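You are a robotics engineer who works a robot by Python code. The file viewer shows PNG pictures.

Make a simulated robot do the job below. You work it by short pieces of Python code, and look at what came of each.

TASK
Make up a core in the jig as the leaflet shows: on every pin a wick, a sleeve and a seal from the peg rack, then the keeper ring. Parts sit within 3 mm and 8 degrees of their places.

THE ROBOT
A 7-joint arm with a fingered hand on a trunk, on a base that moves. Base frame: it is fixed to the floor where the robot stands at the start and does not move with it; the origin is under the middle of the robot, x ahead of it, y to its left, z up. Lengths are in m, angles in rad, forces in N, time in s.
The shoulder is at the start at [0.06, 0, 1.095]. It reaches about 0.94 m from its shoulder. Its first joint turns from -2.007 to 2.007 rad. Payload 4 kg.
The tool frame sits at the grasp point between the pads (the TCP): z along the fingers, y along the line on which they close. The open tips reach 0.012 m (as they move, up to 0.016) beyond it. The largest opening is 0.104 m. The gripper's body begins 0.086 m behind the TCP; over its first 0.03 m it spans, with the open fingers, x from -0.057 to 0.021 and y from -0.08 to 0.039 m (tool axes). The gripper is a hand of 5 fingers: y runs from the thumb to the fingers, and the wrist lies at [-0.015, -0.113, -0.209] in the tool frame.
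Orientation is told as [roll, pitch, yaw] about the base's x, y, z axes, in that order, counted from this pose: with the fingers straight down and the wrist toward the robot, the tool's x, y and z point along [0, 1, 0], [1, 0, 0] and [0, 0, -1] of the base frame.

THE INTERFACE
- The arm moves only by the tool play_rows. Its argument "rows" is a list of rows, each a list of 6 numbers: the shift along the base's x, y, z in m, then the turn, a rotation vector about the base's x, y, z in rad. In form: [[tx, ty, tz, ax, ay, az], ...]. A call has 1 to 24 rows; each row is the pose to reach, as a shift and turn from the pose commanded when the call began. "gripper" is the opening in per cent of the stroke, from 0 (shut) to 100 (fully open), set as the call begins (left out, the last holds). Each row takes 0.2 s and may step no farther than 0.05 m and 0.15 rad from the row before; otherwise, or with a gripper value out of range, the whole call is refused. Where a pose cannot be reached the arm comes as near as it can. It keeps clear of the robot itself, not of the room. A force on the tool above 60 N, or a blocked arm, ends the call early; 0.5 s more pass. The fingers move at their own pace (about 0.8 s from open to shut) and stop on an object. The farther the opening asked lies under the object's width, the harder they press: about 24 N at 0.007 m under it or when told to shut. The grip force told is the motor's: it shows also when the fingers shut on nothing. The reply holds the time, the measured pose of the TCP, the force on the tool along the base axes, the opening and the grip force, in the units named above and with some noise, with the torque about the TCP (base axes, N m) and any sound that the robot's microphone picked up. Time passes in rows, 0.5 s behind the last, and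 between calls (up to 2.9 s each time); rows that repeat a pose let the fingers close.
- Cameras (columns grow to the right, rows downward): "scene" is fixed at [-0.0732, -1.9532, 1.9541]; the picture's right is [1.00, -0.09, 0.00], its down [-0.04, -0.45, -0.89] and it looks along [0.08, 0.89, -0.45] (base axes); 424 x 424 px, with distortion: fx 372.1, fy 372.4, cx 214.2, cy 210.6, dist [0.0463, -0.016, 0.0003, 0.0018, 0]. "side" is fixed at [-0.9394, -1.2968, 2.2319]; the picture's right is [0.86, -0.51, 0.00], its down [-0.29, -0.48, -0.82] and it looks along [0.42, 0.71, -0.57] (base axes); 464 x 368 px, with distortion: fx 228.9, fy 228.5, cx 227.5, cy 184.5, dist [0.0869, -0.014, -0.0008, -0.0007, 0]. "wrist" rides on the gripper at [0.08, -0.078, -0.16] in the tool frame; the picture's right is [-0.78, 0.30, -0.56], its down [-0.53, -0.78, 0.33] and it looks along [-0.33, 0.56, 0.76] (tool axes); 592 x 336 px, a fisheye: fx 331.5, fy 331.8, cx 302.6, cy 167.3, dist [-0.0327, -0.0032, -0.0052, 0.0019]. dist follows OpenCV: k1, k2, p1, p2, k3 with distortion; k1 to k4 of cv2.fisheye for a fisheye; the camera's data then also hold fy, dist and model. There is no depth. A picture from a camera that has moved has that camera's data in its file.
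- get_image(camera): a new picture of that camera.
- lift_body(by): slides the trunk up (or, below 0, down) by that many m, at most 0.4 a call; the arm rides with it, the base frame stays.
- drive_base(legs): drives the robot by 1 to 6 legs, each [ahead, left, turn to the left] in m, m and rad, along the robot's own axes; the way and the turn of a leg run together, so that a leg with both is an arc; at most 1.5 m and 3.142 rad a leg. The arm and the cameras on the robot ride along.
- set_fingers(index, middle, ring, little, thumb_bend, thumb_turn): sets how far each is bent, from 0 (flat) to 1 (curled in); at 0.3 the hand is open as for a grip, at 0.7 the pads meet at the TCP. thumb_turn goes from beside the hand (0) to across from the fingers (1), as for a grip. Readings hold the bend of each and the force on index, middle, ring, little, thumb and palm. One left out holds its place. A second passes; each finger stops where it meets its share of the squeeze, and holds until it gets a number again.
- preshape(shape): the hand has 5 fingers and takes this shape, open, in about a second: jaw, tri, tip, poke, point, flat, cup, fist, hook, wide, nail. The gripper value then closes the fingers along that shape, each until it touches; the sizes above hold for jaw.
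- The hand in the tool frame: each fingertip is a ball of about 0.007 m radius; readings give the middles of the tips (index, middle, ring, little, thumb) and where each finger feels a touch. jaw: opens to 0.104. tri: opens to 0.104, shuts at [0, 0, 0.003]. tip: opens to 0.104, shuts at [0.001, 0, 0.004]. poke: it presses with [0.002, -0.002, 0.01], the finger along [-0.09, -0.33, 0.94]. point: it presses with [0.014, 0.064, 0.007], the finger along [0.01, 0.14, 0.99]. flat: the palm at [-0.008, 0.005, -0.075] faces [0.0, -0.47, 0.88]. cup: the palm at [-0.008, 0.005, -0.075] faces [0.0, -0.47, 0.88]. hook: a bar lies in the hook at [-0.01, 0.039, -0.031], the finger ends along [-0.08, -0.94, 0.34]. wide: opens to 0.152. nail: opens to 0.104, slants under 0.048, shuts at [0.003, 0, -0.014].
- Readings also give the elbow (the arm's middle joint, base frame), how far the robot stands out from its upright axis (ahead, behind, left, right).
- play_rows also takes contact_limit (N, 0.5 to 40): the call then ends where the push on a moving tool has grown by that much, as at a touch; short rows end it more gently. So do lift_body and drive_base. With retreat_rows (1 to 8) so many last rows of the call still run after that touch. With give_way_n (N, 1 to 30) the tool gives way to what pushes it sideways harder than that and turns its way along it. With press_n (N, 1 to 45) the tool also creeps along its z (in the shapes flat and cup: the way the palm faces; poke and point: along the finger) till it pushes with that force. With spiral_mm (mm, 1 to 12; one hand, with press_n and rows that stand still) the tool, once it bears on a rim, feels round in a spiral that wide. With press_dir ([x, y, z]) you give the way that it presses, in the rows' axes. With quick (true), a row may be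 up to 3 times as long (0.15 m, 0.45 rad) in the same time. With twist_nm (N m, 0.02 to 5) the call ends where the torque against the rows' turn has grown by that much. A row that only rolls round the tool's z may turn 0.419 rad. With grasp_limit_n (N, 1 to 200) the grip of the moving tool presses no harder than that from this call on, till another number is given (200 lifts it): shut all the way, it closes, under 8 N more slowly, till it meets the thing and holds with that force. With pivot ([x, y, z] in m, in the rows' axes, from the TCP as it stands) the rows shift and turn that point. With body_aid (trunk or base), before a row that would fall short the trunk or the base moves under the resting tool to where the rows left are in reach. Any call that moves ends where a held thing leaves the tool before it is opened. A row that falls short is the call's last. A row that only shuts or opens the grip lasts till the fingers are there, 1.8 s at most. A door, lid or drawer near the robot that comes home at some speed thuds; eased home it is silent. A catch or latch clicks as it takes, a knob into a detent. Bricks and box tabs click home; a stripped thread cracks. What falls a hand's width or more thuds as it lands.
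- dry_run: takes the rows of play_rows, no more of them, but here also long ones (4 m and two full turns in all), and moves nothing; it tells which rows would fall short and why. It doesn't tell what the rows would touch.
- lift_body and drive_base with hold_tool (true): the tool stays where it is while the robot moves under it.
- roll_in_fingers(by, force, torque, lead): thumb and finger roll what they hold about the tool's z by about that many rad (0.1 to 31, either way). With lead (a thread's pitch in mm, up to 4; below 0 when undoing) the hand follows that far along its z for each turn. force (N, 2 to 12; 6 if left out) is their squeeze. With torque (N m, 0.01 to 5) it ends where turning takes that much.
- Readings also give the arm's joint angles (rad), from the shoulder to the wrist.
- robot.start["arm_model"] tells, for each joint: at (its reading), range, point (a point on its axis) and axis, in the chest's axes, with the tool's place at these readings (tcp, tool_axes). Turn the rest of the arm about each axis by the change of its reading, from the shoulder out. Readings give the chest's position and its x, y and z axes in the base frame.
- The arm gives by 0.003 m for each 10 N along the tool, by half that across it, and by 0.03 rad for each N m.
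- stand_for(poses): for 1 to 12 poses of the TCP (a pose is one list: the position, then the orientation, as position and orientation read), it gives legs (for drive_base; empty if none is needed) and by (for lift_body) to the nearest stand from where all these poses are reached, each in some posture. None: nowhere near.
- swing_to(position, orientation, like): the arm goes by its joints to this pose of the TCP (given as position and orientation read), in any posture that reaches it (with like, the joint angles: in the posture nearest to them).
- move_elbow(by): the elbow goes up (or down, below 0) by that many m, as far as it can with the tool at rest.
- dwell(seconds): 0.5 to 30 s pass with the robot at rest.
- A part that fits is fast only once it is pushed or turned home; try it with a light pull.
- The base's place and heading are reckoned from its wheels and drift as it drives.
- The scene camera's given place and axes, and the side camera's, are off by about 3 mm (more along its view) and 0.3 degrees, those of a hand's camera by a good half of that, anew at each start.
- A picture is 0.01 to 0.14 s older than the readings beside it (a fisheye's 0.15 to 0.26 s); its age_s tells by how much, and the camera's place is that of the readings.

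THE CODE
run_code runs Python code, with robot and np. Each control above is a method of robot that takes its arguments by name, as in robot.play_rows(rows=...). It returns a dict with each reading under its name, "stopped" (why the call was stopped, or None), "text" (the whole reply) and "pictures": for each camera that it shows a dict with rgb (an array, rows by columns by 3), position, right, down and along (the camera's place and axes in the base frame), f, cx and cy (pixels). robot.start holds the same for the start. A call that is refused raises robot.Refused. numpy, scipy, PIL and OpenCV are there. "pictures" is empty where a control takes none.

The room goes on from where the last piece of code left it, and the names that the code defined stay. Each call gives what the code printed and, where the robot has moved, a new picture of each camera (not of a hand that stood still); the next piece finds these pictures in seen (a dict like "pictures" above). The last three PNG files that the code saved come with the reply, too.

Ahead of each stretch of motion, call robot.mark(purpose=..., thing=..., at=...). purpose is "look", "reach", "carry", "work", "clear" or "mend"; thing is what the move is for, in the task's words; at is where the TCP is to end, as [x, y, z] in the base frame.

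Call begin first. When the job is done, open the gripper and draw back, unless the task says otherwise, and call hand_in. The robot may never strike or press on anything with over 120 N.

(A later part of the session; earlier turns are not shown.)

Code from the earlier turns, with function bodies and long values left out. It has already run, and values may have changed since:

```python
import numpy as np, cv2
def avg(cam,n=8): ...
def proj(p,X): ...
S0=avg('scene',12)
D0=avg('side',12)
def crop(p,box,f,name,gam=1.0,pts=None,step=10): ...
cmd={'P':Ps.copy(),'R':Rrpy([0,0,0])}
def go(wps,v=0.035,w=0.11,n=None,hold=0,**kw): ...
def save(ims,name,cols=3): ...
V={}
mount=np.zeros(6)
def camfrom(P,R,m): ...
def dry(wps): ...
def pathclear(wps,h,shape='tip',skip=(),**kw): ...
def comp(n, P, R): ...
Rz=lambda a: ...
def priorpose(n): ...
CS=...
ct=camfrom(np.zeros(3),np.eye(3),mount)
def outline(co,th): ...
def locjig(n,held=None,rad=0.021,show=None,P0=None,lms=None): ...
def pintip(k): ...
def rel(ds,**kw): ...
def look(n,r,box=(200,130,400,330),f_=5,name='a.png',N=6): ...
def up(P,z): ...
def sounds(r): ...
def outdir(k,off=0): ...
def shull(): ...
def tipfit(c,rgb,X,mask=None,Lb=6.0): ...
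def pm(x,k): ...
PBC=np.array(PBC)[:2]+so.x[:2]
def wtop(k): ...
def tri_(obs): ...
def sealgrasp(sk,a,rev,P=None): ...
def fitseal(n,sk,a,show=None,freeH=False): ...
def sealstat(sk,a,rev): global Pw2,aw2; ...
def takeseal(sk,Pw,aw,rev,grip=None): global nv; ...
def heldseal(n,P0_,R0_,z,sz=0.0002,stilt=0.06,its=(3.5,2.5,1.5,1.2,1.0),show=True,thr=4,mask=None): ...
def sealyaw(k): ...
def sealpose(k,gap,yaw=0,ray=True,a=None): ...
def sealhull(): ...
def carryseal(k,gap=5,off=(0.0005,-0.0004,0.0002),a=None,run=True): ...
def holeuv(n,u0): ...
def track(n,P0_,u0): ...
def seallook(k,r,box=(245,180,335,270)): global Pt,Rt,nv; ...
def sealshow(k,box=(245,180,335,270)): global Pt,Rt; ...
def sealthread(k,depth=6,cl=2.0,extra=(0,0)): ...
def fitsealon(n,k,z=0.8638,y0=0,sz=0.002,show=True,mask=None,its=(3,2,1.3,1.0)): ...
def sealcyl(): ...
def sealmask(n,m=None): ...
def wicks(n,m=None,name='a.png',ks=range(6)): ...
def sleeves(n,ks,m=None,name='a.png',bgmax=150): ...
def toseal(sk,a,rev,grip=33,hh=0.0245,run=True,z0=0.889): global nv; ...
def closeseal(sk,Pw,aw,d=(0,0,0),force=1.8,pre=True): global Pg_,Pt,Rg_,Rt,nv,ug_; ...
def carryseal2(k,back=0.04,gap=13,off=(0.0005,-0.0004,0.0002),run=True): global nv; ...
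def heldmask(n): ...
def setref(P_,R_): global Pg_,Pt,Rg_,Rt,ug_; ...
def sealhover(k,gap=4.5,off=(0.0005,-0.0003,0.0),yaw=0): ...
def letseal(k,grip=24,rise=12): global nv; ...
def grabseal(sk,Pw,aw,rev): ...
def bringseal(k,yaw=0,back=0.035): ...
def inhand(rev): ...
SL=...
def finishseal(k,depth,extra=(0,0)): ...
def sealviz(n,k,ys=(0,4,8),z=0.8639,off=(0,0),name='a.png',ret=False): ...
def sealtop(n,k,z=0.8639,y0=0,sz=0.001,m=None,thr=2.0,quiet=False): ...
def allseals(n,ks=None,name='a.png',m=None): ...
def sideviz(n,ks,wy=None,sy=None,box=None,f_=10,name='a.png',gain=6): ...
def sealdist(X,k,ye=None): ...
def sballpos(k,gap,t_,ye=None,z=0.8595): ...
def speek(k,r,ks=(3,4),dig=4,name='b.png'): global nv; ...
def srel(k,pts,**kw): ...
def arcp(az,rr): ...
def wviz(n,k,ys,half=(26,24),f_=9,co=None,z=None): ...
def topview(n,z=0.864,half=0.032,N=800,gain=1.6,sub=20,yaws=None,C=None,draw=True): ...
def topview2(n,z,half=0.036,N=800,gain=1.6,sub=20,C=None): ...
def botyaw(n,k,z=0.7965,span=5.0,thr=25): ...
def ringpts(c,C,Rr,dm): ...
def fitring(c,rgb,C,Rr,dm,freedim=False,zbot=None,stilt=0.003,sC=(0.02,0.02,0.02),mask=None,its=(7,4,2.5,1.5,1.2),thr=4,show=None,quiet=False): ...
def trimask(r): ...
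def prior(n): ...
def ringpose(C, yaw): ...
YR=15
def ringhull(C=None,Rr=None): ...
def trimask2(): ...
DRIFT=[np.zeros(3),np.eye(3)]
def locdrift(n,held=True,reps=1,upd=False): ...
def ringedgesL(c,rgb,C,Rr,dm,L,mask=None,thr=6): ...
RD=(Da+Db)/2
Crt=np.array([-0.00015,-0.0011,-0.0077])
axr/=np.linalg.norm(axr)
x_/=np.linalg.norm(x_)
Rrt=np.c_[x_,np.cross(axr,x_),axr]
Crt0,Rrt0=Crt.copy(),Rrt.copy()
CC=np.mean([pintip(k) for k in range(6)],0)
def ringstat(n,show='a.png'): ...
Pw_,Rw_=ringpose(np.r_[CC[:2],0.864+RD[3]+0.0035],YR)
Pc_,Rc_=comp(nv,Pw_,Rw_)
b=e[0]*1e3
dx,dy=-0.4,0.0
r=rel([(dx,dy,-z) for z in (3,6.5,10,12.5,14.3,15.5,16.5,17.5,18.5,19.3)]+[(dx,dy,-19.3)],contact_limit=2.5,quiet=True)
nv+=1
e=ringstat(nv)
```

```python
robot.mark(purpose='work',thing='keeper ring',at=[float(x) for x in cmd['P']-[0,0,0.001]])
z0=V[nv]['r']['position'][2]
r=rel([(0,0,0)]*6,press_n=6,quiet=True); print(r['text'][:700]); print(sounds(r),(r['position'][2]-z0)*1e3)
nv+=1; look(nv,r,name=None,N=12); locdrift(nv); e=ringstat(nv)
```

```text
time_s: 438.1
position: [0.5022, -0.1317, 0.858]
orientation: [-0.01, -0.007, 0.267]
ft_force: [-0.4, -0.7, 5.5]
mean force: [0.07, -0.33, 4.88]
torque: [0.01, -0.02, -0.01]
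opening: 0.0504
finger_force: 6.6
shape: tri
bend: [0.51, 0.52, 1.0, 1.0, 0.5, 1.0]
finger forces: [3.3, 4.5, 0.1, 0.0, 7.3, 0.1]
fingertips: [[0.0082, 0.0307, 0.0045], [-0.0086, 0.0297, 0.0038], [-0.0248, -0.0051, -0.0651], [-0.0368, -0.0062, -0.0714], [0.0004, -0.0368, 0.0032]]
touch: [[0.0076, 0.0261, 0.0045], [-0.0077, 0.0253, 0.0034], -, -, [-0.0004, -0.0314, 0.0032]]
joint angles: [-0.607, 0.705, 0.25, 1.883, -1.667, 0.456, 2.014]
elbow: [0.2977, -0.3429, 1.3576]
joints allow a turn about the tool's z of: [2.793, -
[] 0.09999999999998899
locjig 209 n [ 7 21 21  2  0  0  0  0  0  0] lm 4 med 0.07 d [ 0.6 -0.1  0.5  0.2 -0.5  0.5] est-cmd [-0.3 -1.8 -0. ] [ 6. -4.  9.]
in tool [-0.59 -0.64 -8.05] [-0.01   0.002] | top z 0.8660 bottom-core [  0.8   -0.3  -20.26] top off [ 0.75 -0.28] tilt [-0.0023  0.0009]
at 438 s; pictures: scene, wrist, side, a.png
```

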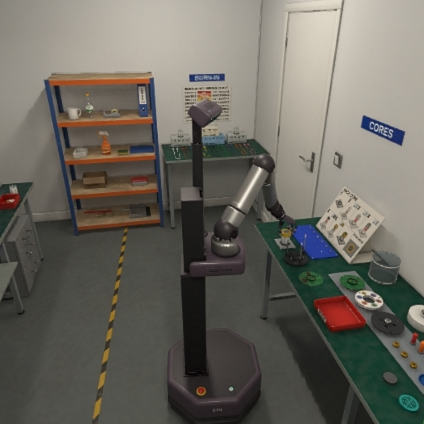

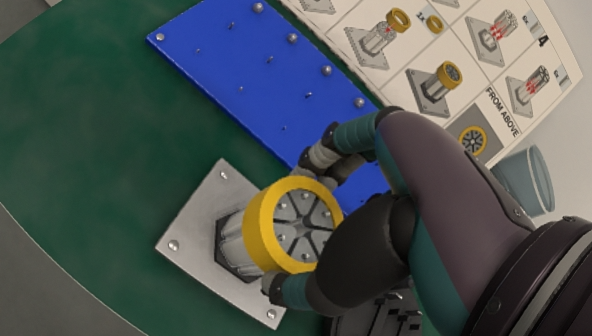

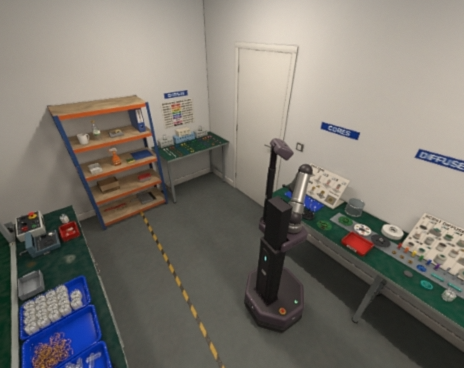

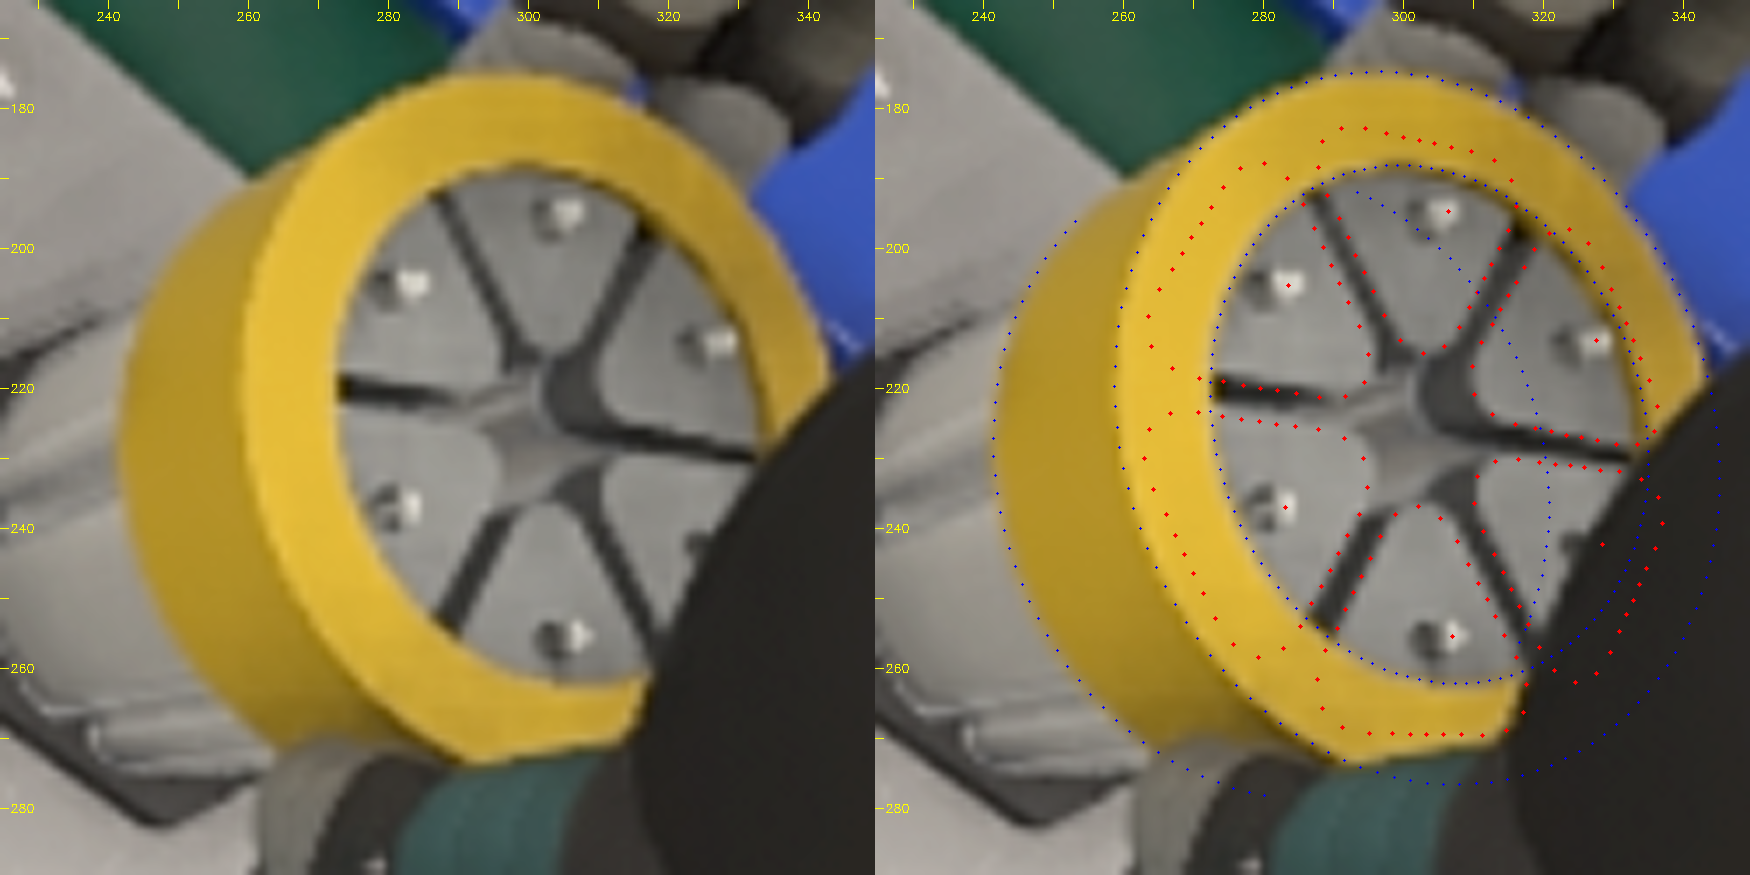

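```python
robot.mark(purpose='clear',thing='keeper ring',at=[0.52,-0.148,0.925])
r=rel([(0,0,0.4),(0,0,0.8),(0,0,1.2),(0,0,7),(0,0,19),(2,-1.5,34),(9,-7,49),(16,-13,60),(19,-15,64),(19,-15,64),(19,-15,64)],gripper=82,quiet=True); print(r['stopped'],r['opening'],r['finger forces'],sounds(r))
nv+=1; look(nv,r,box=(140,170,320,336),f_=7,N=16,name='b.png')
c=prior(nv); hull=proj(camfrom(V[nv]['P']+DRIFT[0],DRIFT[1]@V[nv]['R'],mount),ringpts(c,np.r_[CC[:2],0.866],np.eye(3),RD+[0.003,0,0,0])[0])
Pp,Rp=priorpose(nv); locjig(nv,held=hull,rad=0.029,P0=(Pp+DRIFT[0],DRIFT[1]@Rp)); locjig(nv,held=hull,rad=0.029,P0=(V[nv]['P'],V[nv]['R'])); c=V[nv]['c']
Cf,Rf,_=fitring(c,c['rgb'],np.r_[CC[:2],0.866],np.eye(3),RD,stilt=0.03,sC=(0.005,0.005,0.002),mask=trimask(None),its=(3,2,1.5,1.2),thr=3); print('ring off',np.round((Cf-CC)[:2]*1e3,2),'tilt deg',np.degrees(np.hypot(*Rf[:2,2])))
m=np.ones((336,592),np.uint8); th=np.radians(np.arange(0,360,5.)); u=proj(c,Cf+0.0203*np.c_[np.cos(th),np.sin(th),0*th]-[0,0,0.001]); cv2.fillConvexPoly(m,np.round(u).astype(np.int32),0)
for k in range(6): sealtop(nv,k,m=m,sz=0.0004)
print([(k,botyaw(nv,k)) for k in (1,2,3)])
save([topview(nv,gain=1.4,half=0.034),topview2(nv,0.7965)],'a.png',cols=2)
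```

```text
None 0.0858 [0.0, 0.1, 0.0, 0.0, 0.0, 0.1] []
locjig 210 n [ 6 21 21  9  0  0  0  0  0  0] lm 5 med 0.06 d [ 0.7 -1.6 -0.8 -1.3  0.8 -1.3] est-cmd [-1.  -1.1 -2. ] [ 3. -2.  9.]
locjig 210 n [ 6 21 21  9  0  0  0  0  0  0] lm 5 med 0.07 d [ 0.  -0.1 -0.1  0.5  0.2  0. ] est-cmd [-1.  -1.2 -2.1] [ 3. -2.  9.]
ring n [120 120  35  23] med 0.19 C [ 500.59 -133.74  866.37] axis [0.0028 0.0053 1.    ] dims [29.69 21.54 27.68 22.28] sd [0.05 0.04 0.15 2.98 2.52]
ring off [-0.02  0.15] tilt deg 0.3400885167364748
seal 0 z 0.8639 rad,tan [-0.22  0.12] yaw 2.4 +- 0.6 inl 39 / 47
seal 1 z 0.8639 rad,tan [ 0.29 -0.52] yaw -0.0 +- 0.6 inl 39 / 46
seal 2 z 0.864 rad,tan [-0.45  0.08] yaw 2.2 +- 0.8 inl 26 / 31
seal 3 z 0.8639 rad,tan [-0.25  0.04] yaw 1.8 +- 0.5 inl 44 / 47
seal 4 z 0.864 rad,tan [-0.89  0.34] yaw 0.3 +- 0.6 inl 42 / 50
seal 5 z 0.8638 rad,tan [-0.32  0.1 ] yaw -2.8 +- 0.7 inl 48 / 50
[(1, (np.float64(3.4), np.float64(7.1), 21, np.float64(0.12))), (2, (np.float64(1.7), np.float64(7.3), 21, np.float64(0.29))), (3, None)]
at 442 s; pictures: scene, wrist, side, b.png, a.png
```

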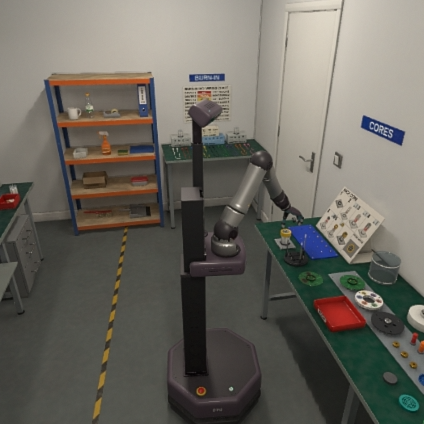

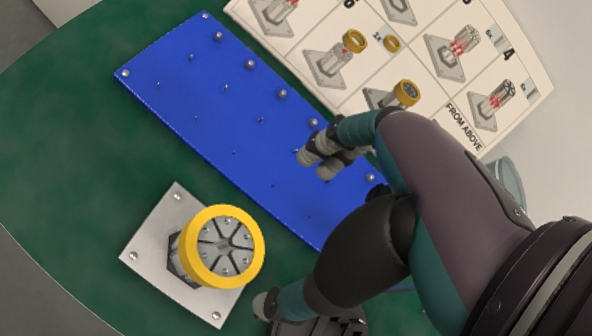

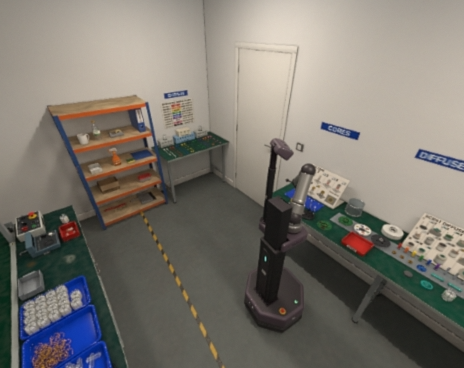

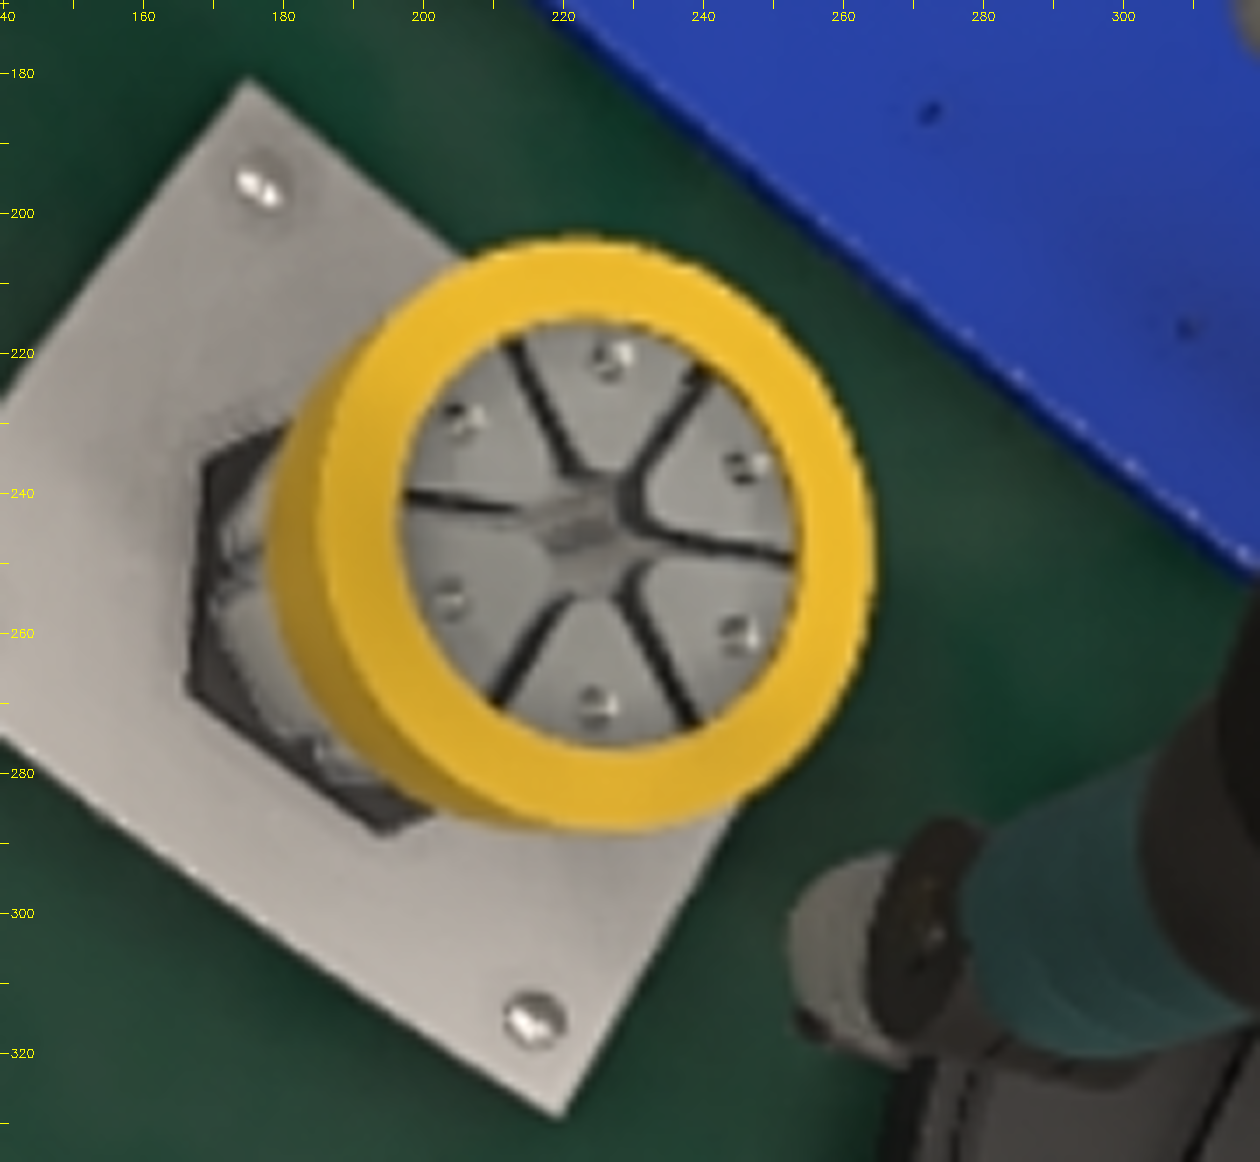

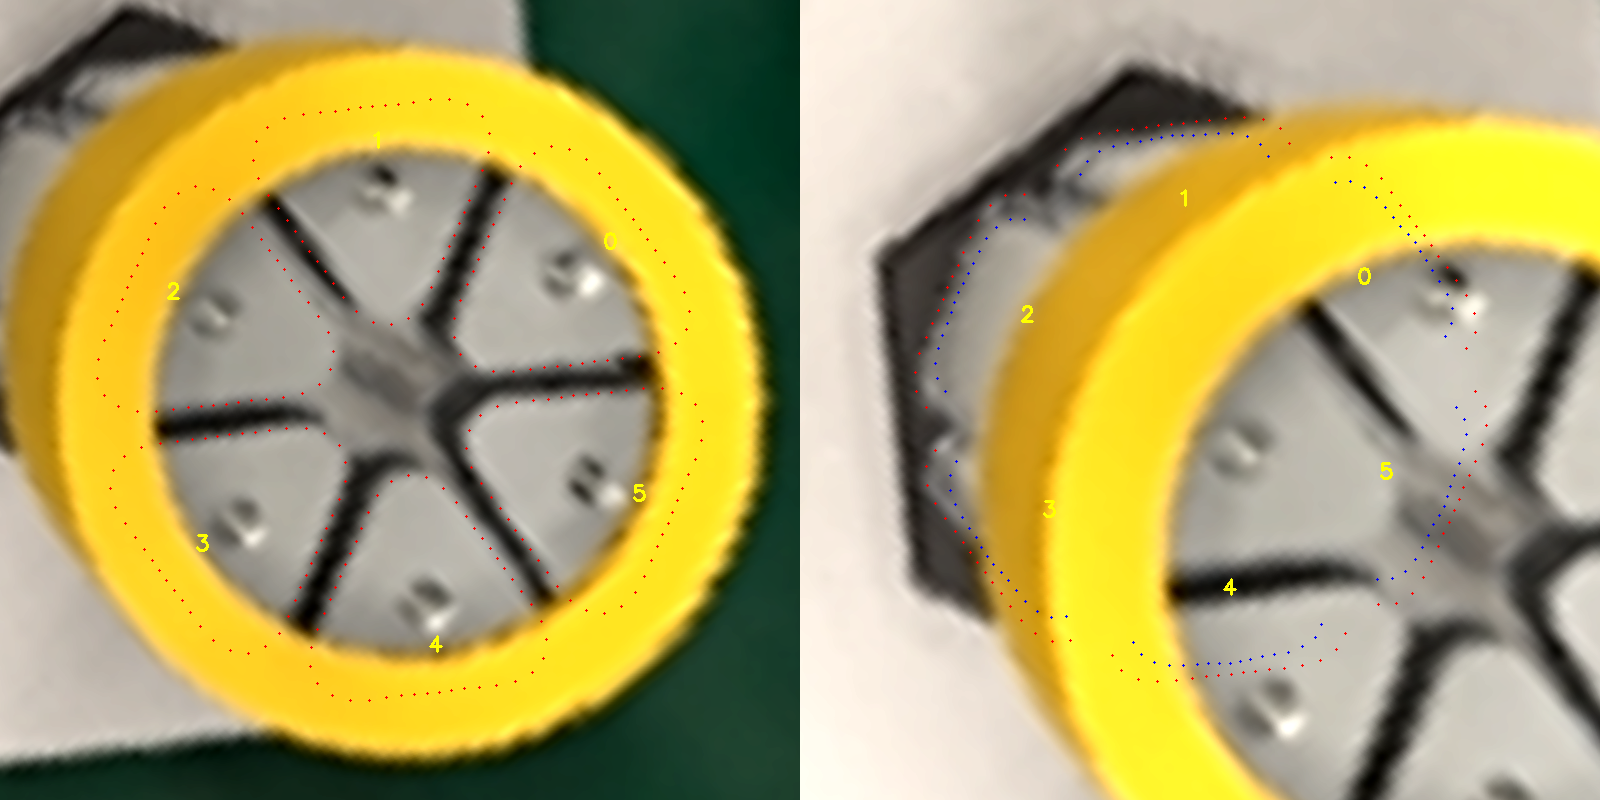

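```python
C4=(wtop(4)+wtop(3))/2+0.008*outdir(3,30)
ims=[]
for n in (175,176,177,180):
    ims.append(topview2(n,0.7965,half=0.02,N=460,gain=1.8,C=C4))
for n in (175,176,177,180):
    ims.append(topview(n,z=0.8423,half=0.02,N=460,gain=2.2,sub=50,C=C4,draw=False))
save(ims,'a.png',cols=4)
SC2=avg('scene',12); SD2=avg('side',12)
S0r=S0['rgb'] if isinstance(S0,dict) else S0; D0r=D0['rgb'] if isinstance(D0,dict) else D0
save([crop(S0r,(244,180,424,424),4,None),crop(SC2['rgb'],(244,180,424,424),4,None)],'b.png',cols=2)
```

```text
at 442 s; pictures: a.png, b.png
```

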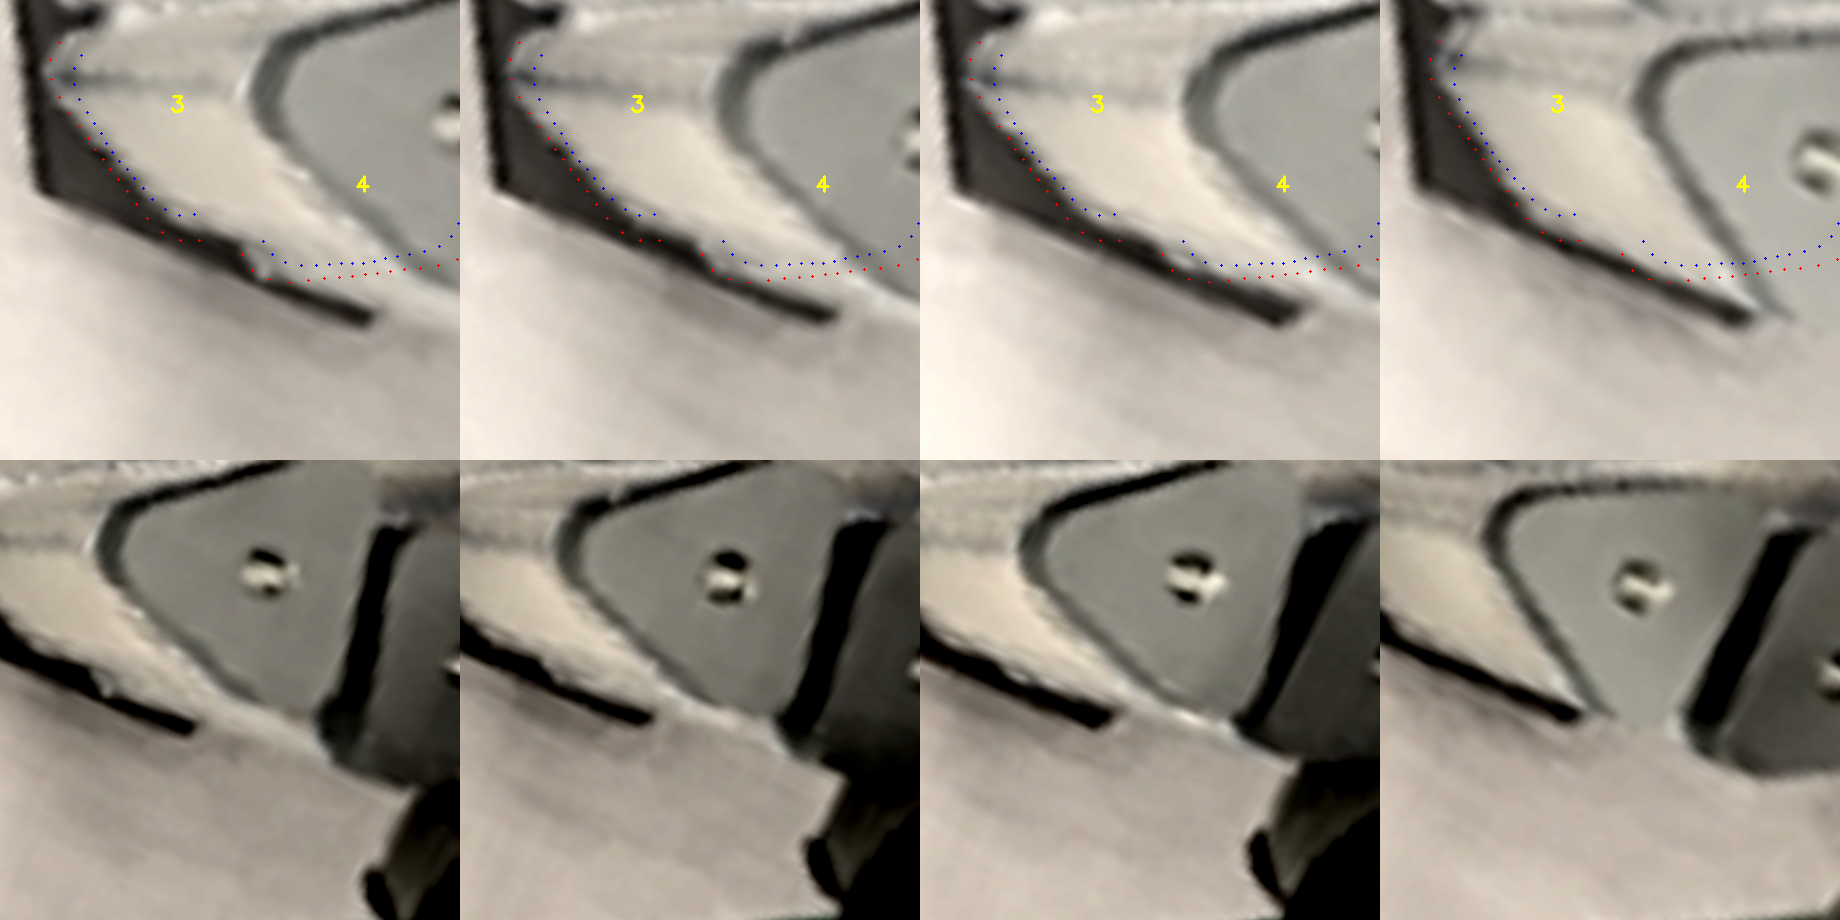

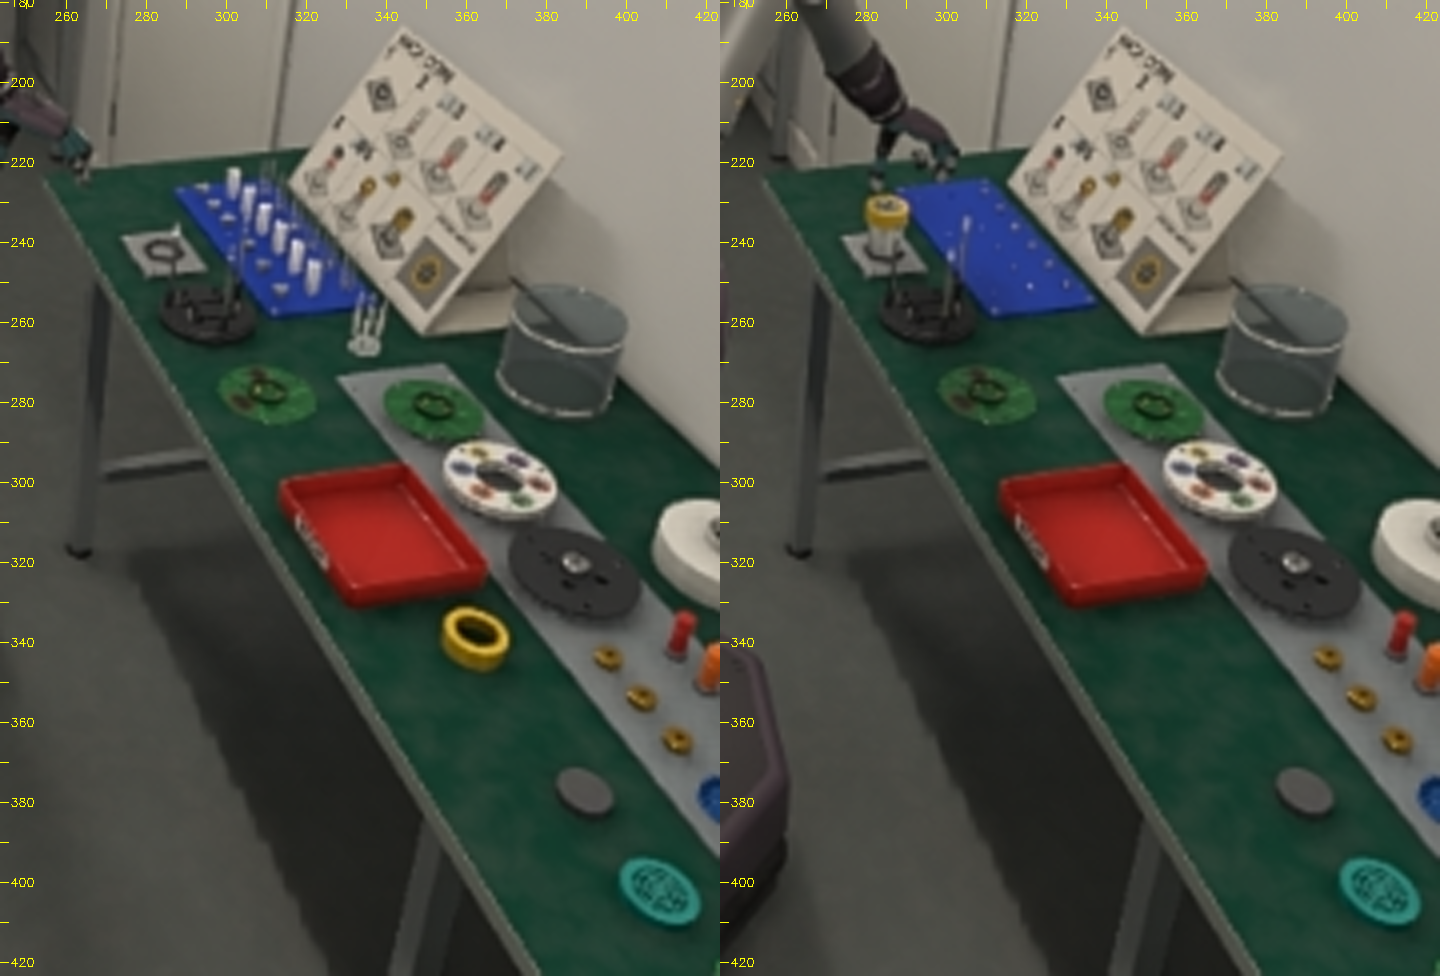

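```python
Pe=np.array([0.42,-0.22,1.04]); wps=[(cmd['P']+[-0.01,-0.005,0.07],cmd['R']),(Pe,cmd['R'])]
print(pathclear(wps,0.059,'tri'))
if dry(wps):
    robot.mark(purpose='clear',thing='keeper ring',at=[float(x) for x in Pe])
    r=go(wps,v=0.035,gripper=100,quiet=True); print(r['stopped'],r['position'],r['opening'],sounds(r))
    nv+=1; look(nv,r,box=(170,110,370,260),f_=6,N=10)
```

```text
(51.7, 'pin3', 't1', 0, 34)
every row is in reach
None [0.4196, -0.2181, 1.0365] 0.0973 []
at 447 s; pictures: scene, wrist, side, a.png
```

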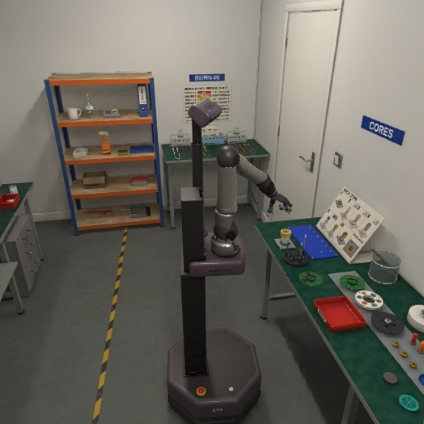

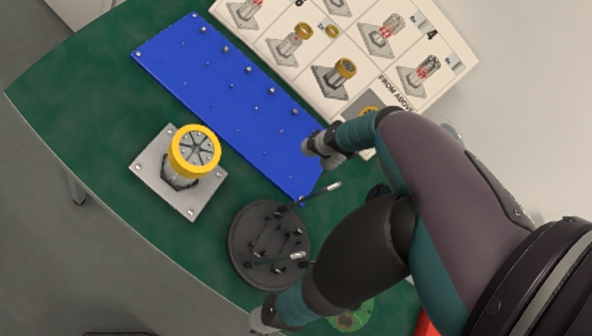

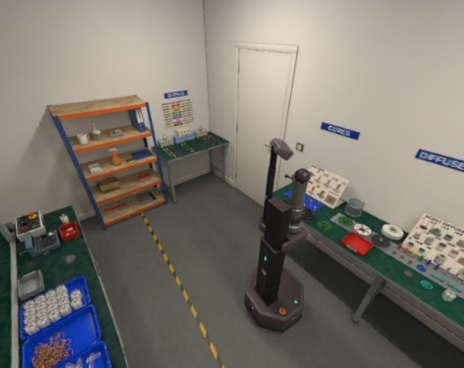

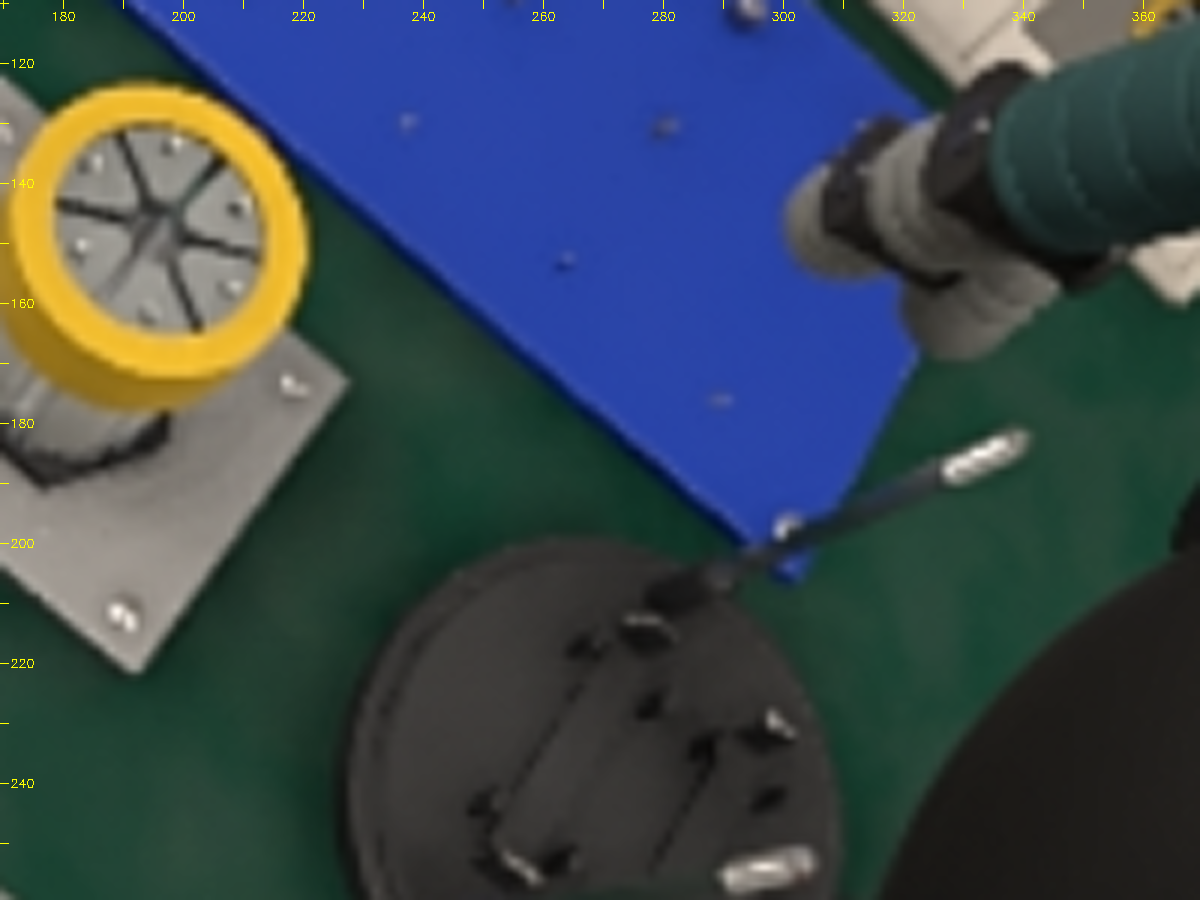

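Request:
hand_in()

```text
Handed in.
```

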